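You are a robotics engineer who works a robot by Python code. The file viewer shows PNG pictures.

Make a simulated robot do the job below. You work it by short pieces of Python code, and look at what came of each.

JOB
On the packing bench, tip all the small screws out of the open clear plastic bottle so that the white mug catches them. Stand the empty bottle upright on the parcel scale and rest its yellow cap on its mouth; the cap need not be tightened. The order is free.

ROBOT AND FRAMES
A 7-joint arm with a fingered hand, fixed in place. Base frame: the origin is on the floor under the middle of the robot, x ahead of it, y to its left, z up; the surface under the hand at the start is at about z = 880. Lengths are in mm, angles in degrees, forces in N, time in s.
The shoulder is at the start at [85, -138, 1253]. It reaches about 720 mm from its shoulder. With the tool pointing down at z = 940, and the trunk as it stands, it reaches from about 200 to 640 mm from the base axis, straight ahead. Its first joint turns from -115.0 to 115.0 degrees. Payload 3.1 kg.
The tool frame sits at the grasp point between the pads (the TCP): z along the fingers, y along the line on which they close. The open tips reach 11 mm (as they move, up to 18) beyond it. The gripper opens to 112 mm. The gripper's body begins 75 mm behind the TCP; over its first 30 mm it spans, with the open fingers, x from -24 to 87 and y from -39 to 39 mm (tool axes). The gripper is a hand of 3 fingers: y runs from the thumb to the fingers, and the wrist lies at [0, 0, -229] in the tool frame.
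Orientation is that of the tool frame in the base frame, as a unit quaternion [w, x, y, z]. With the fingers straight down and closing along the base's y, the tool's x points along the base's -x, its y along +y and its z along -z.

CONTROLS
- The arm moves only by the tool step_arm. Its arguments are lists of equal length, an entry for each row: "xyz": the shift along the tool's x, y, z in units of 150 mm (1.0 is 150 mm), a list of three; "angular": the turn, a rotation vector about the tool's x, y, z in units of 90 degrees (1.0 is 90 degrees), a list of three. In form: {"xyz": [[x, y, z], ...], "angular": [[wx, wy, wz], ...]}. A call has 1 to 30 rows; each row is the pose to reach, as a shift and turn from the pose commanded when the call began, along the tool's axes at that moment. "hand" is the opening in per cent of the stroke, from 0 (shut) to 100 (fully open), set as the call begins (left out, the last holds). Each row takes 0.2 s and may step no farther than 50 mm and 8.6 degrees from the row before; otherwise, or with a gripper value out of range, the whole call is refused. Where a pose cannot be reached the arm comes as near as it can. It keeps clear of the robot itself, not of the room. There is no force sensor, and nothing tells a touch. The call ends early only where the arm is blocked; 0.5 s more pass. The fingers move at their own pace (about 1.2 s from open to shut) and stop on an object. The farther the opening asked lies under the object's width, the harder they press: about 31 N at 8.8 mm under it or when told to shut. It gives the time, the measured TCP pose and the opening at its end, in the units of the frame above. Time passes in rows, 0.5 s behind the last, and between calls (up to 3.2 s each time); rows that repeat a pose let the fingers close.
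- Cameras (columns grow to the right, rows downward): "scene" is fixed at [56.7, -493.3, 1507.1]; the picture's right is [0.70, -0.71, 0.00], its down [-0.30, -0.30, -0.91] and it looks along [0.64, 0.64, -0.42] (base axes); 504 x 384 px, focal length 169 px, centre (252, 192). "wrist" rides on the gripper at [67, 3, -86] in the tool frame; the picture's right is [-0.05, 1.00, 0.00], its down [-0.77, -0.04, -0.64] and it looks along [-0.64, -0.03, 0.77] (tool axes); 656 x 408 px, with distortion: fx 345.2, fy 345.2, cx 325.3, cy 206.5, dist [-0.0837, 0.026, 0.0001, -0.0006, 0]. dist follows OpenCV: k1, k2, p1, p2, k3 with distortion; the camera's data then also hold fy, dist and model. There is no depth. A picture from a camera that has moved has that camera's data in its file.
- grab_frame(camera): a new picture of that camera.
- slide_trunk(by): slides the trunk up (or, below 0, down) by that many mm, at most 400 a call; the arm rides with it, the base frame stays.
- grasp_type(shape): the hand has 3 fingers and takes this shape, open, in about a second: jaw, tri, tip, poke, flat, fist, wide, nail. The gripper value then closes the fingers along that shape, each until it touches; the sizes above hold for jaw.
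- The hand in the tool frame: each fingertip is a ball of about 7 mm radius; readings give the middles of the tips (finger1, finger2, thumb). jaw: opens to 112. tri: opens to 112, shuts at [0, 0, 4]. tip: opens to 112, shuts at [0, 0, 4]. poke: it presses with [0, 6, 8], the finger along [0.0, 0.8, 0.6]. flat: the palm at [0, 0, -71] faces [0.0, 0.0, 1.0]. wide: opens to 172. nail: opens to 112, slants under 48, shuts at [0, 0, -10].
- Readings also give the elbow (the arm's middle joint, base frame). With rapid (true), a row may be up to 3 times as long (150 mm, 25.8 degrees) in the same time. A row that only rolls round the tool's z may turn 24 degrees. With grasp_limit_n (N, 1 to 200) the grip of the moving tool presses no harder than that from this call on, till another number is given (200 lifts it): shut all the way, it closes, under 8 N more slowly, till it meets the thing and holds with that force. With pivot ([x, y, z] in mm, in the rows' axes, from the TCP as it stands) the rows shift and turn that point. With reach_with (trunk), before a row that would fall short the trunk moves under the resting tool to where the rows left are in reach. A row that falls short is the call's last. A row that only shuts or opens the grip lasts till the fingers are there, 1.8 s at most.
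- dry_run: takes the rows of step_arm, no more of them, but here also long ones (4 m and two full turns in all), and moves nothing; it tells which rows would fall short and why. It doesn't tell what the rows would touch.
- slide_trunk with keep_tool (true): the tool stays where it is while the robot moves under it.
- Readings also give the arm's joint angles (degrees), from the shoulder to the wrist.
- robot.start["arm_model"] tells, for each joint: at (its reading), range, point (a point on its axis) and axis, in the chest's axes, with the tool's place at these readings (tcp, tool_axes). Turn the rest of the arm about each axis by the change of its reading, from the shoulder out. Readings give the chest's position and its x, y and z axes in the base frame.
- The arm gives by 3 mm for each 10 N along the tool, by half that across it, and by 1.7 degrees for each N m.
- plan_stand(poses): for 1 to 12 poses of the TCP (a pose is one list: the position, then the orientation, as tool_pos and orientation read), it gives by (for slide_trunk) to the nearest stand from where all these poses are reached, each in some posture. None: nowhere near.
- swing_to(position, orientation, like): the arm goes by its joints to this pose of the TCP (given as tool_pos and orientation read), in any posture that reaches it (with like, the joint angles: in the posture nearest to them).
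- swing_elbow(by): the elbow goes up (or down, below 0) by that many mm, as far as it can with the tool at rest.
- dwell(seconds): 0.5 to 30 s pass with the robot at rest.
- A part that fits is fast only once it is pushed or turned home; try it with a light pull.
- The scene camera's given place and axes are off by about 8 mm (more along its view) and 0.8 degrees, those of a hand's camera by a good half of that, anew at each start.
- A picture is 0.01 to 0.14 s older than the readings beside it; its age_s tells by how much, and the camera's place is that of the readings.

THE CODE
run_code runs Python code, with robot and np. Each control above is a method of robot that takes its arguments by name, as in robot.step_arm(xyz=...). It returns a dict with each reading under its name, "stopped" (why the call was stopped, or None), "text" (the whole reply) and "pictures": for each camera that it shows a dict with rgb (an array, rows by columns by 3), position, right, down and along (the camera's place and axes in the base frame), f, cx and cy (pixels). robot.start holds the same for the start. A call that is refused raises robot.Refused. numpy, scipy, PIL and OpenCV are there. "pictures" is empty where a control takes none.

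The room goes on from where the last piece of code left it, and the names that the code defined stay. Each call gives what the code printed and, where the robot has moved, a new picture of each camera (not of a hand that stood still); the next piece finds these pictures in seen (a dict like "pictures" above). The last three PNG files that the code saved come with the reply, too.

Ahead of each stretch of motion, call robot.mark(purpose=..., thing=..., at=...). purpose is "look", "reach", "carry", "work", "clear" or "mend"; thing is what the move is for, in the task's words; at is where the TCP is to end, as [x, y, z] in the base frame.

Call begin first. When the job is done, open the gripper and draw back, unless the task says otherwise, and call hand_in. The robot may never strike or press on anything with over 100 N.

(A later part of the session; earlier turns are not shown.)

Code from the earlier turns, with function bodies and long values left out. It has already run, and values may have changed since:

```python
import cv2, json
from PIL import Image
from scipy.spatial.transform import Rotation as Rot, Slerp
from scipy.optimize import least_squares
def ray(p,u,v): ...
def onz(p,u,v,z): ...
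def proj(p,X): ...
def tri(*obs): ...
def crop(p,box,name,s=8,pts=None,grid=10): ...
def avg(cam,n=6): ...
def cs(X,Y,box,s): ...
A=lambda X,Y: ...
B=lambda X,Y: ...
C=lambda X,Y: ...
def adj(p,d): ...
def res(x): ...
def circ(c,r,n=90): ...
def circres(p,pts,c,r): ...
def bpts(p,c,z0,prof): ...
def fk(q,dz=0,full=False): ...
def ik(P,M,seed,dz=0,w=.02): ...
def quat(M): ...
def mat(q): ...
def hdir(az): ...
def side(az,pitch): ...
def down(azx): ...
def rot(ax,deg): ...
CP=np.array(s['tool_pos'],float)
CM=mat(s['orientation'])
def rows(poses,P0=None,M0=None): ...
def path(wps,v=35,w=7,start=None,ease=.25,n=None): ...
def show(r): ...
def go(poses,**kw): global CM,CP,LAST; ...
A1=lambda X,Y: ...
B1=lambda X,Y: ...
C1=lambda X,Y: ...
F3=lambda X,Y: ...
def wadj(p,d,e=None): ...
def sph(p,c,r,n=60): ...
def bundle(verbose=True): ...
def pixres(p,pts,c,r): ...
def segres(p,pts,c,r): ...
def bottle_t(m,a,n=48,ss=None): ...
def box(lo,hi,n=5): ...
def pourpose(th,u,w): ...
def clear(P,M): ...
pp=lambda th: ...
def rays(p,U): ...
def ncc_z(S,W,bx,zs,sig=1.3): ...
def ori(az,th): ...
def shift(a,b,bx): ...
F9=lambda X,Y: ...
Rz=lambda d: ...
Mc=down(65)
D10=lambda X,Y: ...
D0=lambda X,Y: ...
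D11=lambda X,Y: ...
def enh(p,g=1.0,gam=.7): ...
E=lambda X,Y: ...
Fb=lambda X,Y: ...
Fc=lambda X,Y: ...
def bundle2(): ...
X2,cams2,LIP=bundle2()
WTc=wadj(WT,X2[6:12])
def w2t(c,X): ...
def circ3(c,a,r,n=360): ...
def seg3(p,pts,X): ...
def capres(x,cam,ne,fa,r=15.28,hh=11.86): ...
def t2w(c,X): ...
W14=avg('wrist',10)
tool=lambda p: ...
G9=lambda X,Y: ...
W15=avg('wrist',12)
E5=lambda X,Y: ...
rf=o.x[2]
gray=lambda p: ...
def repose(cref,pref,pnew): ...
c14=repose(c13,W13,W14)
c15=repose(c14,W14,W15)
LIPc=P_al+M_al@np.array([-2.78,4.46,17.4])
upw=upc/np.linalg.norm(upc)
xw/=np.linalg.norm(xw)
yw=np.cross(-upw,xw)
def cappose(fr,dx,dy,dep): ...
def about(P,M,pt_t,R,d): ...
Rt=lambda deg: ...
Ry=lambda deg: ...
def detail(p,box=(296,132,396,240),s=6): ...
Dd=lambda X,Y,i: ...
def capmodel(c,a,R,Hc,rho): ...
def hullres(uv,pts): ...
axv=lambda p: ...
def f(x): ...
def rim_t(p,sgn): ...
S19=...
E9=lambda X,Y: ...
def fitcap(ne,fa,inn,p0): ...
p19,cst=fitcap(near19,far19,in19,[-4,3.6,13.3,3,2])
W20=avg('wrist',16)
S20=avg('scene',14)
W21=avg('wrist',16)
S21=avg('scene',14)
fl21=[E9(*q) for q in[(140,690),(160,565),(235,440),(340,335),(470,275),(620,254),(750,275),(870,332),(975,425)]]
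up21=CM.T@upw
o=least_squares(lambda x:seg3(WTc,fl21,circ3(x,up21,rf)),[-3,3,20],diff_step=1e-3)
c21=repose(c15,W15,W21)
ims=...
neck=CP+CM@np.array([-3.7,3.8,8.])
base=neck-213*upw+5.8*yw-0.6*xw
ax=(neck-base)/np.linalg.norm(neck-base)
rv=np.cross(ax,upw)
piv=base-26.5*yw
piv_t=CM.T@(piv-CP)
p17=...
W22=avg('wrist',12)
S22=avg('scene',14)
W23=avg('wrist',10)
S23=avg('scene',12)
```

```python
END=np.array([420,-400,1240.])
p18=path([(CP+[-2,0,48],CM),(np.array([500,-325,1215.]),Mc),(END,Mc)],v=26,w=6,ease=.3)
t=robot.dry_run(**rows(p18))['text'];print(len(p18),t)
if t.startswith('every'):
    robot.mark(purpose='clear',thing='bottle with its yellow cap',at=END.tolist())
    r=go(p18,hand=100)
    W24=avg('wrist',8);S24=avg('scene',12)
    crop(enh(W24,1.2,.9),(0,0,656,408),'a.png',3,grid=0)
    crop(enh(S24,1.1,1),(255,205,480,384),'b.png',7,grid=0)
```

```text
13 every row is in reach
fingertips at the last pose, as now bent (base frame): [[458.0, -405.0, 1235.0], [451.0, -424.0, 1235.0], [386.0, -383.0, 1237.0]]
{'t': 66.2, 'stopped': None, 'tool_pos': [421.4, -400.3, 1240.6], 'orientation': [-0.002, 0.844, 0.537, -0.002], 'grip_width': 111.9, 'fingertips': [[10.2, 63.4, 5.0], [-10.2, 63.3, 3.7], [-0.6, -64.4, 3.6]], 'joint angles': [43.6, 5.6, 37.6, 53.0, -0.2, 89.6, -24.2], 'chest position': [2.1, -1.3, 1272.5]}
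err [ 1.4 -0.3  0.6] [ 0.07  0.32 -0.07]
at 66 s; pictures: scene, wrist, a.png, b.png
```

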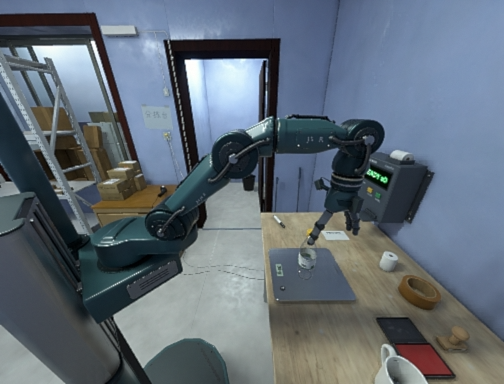

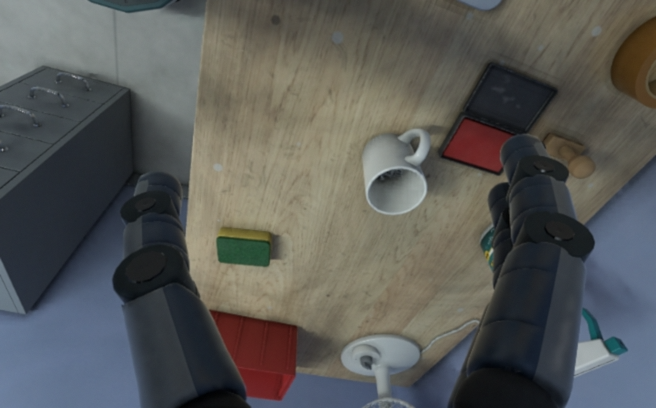

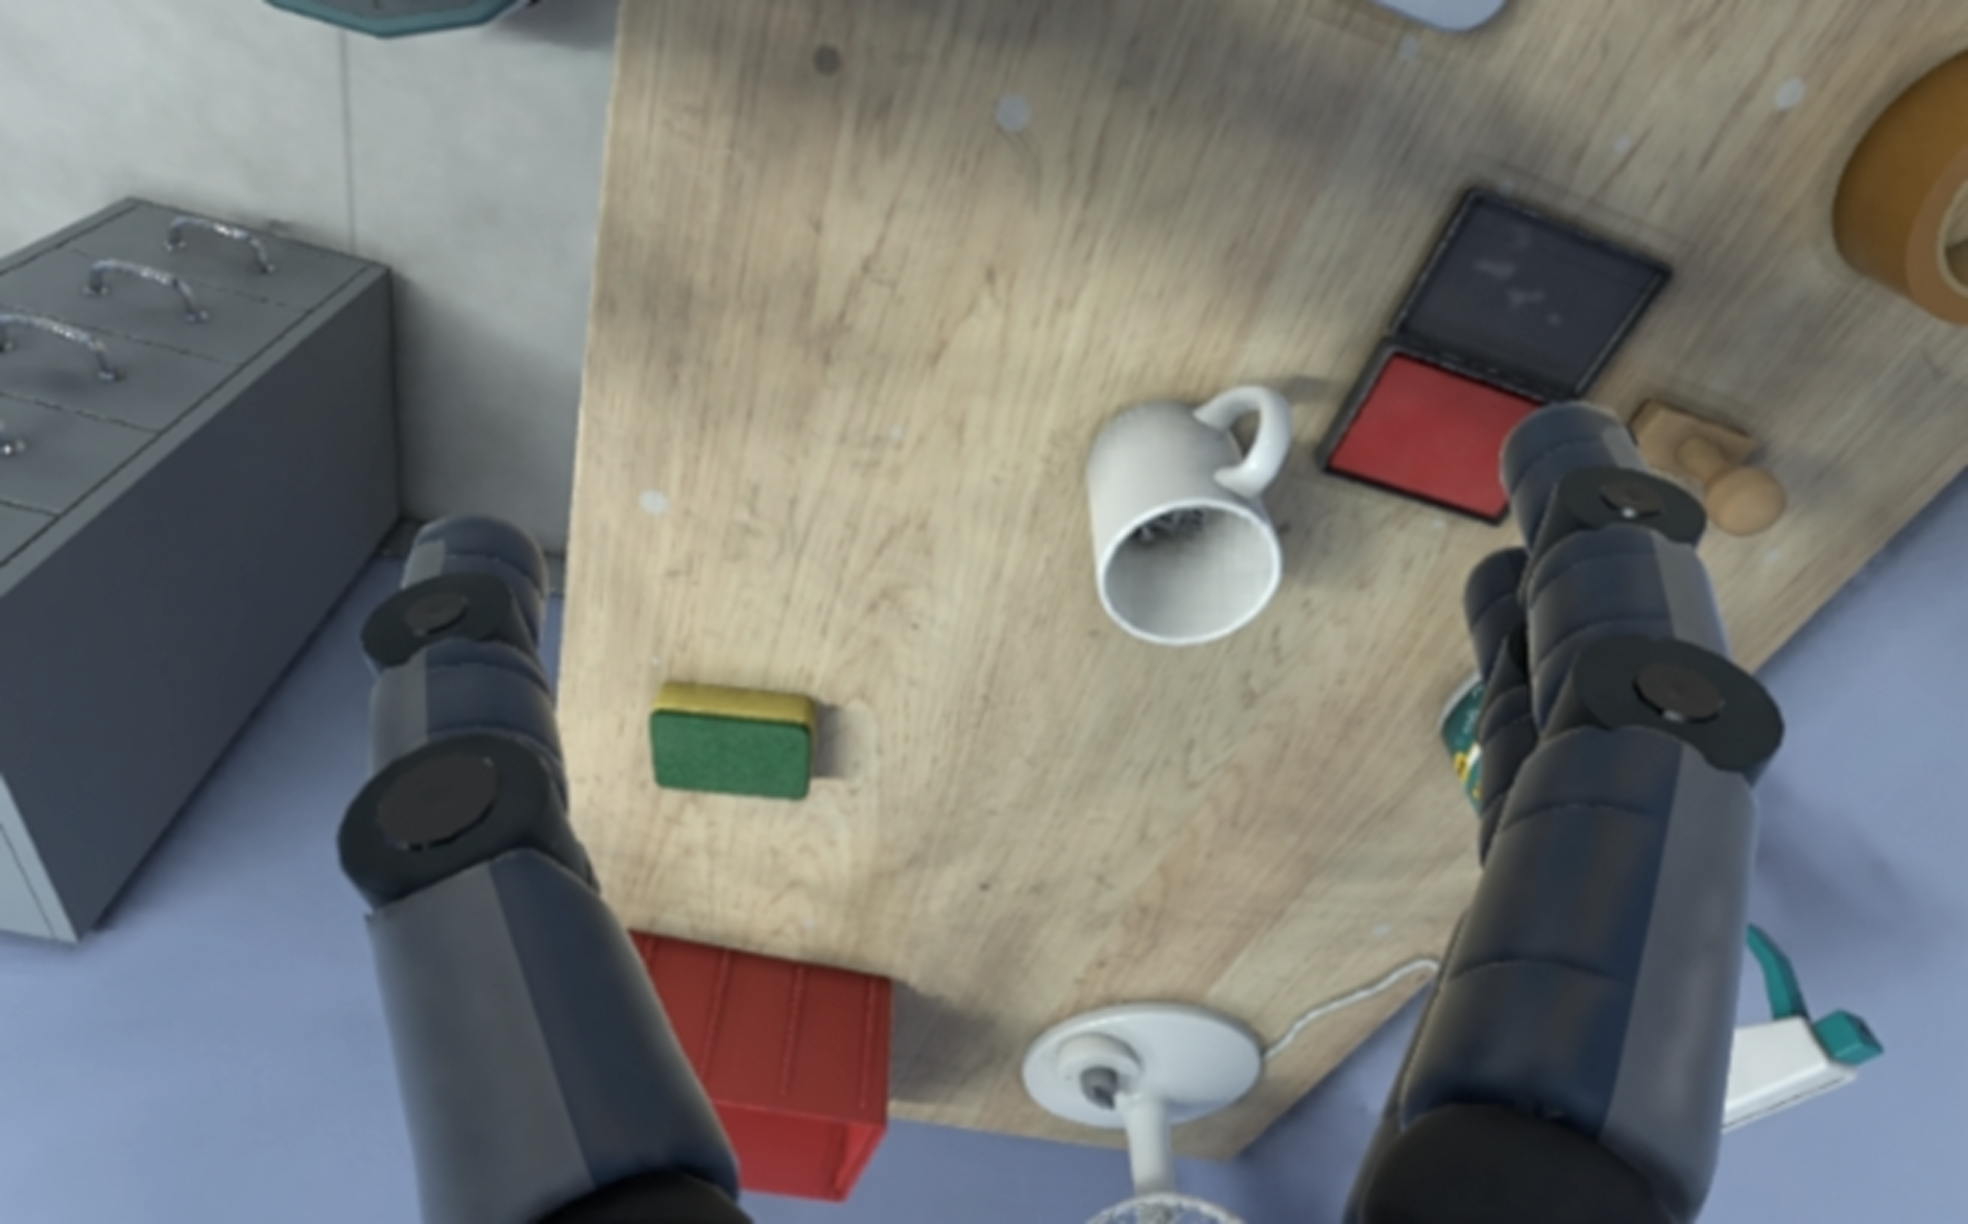

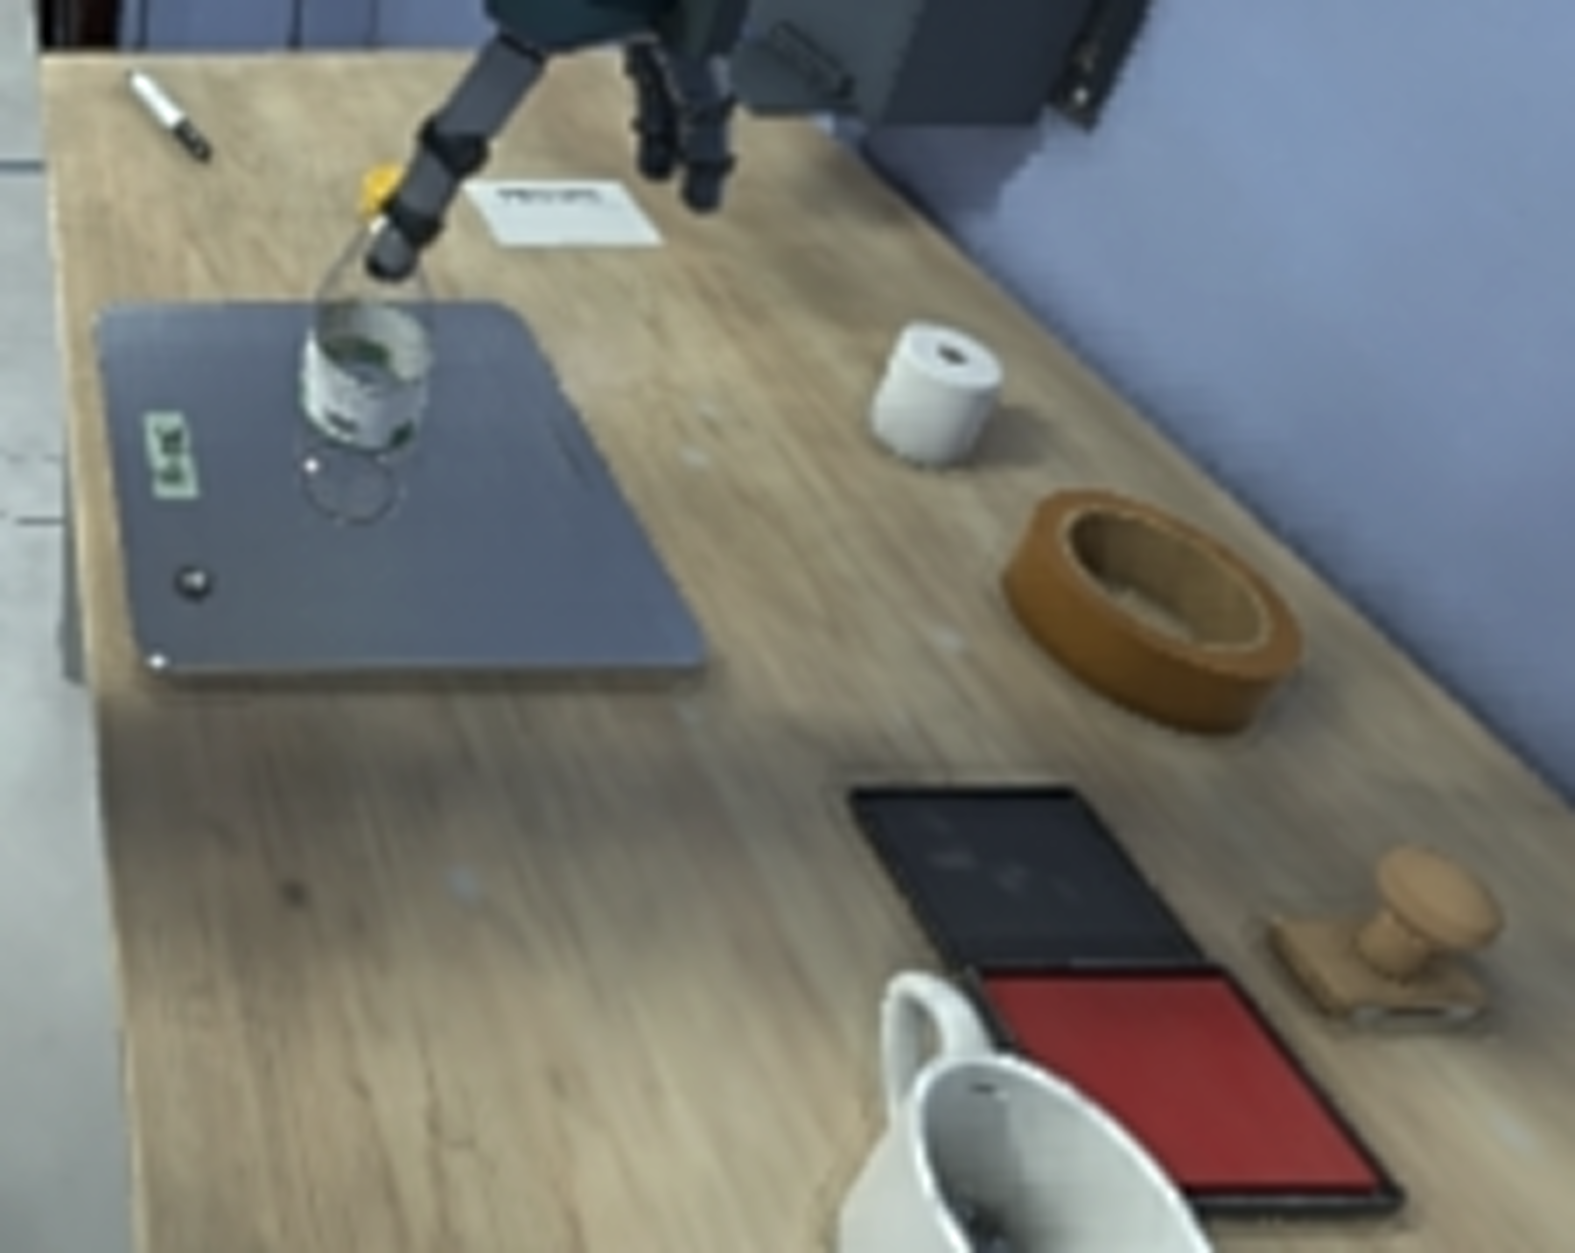

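```python
c24=wadj(W24,X2[6:12]);P=onz(c24,327.7,295,878);print(P,'size of a px',np.linalg.norm(onz(c24,328.7,295,878)-P),'in W0',proj(cams2['W0'],P),'in W1',proj(cams2['W1'],P))
crop(enh(W24,1.2,.9),(290,120,440,320),'a.png',6,grid=0)
crop(enh(S24,1.1,1),(270,215,335,290),'b.png',12,grid=0)
```

```text
[ 166.11 -887.    878.  ] size of a px 2.171797069912196 in W0 [[-123.57  -81.62]] in W1 [[-111.58   68.19]]
at 66 s; pictures: a.png, b.png
```

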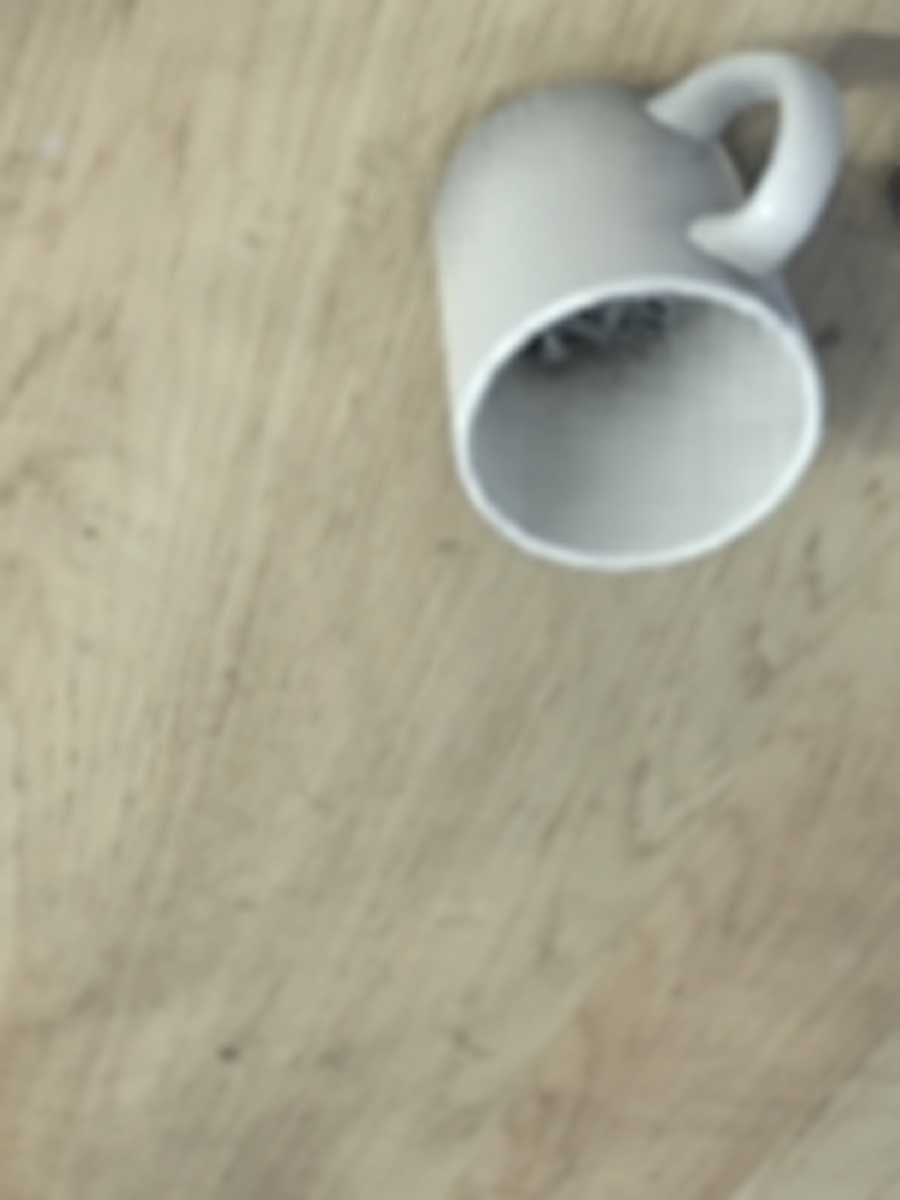

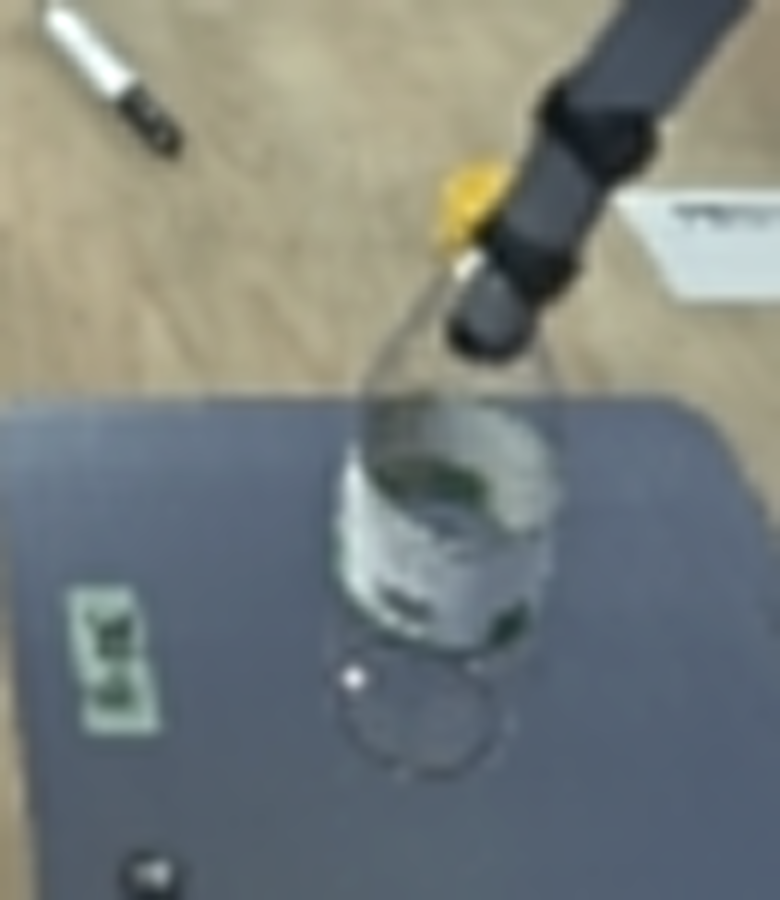

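Request:
hand_in()

```text
Handed in.
```

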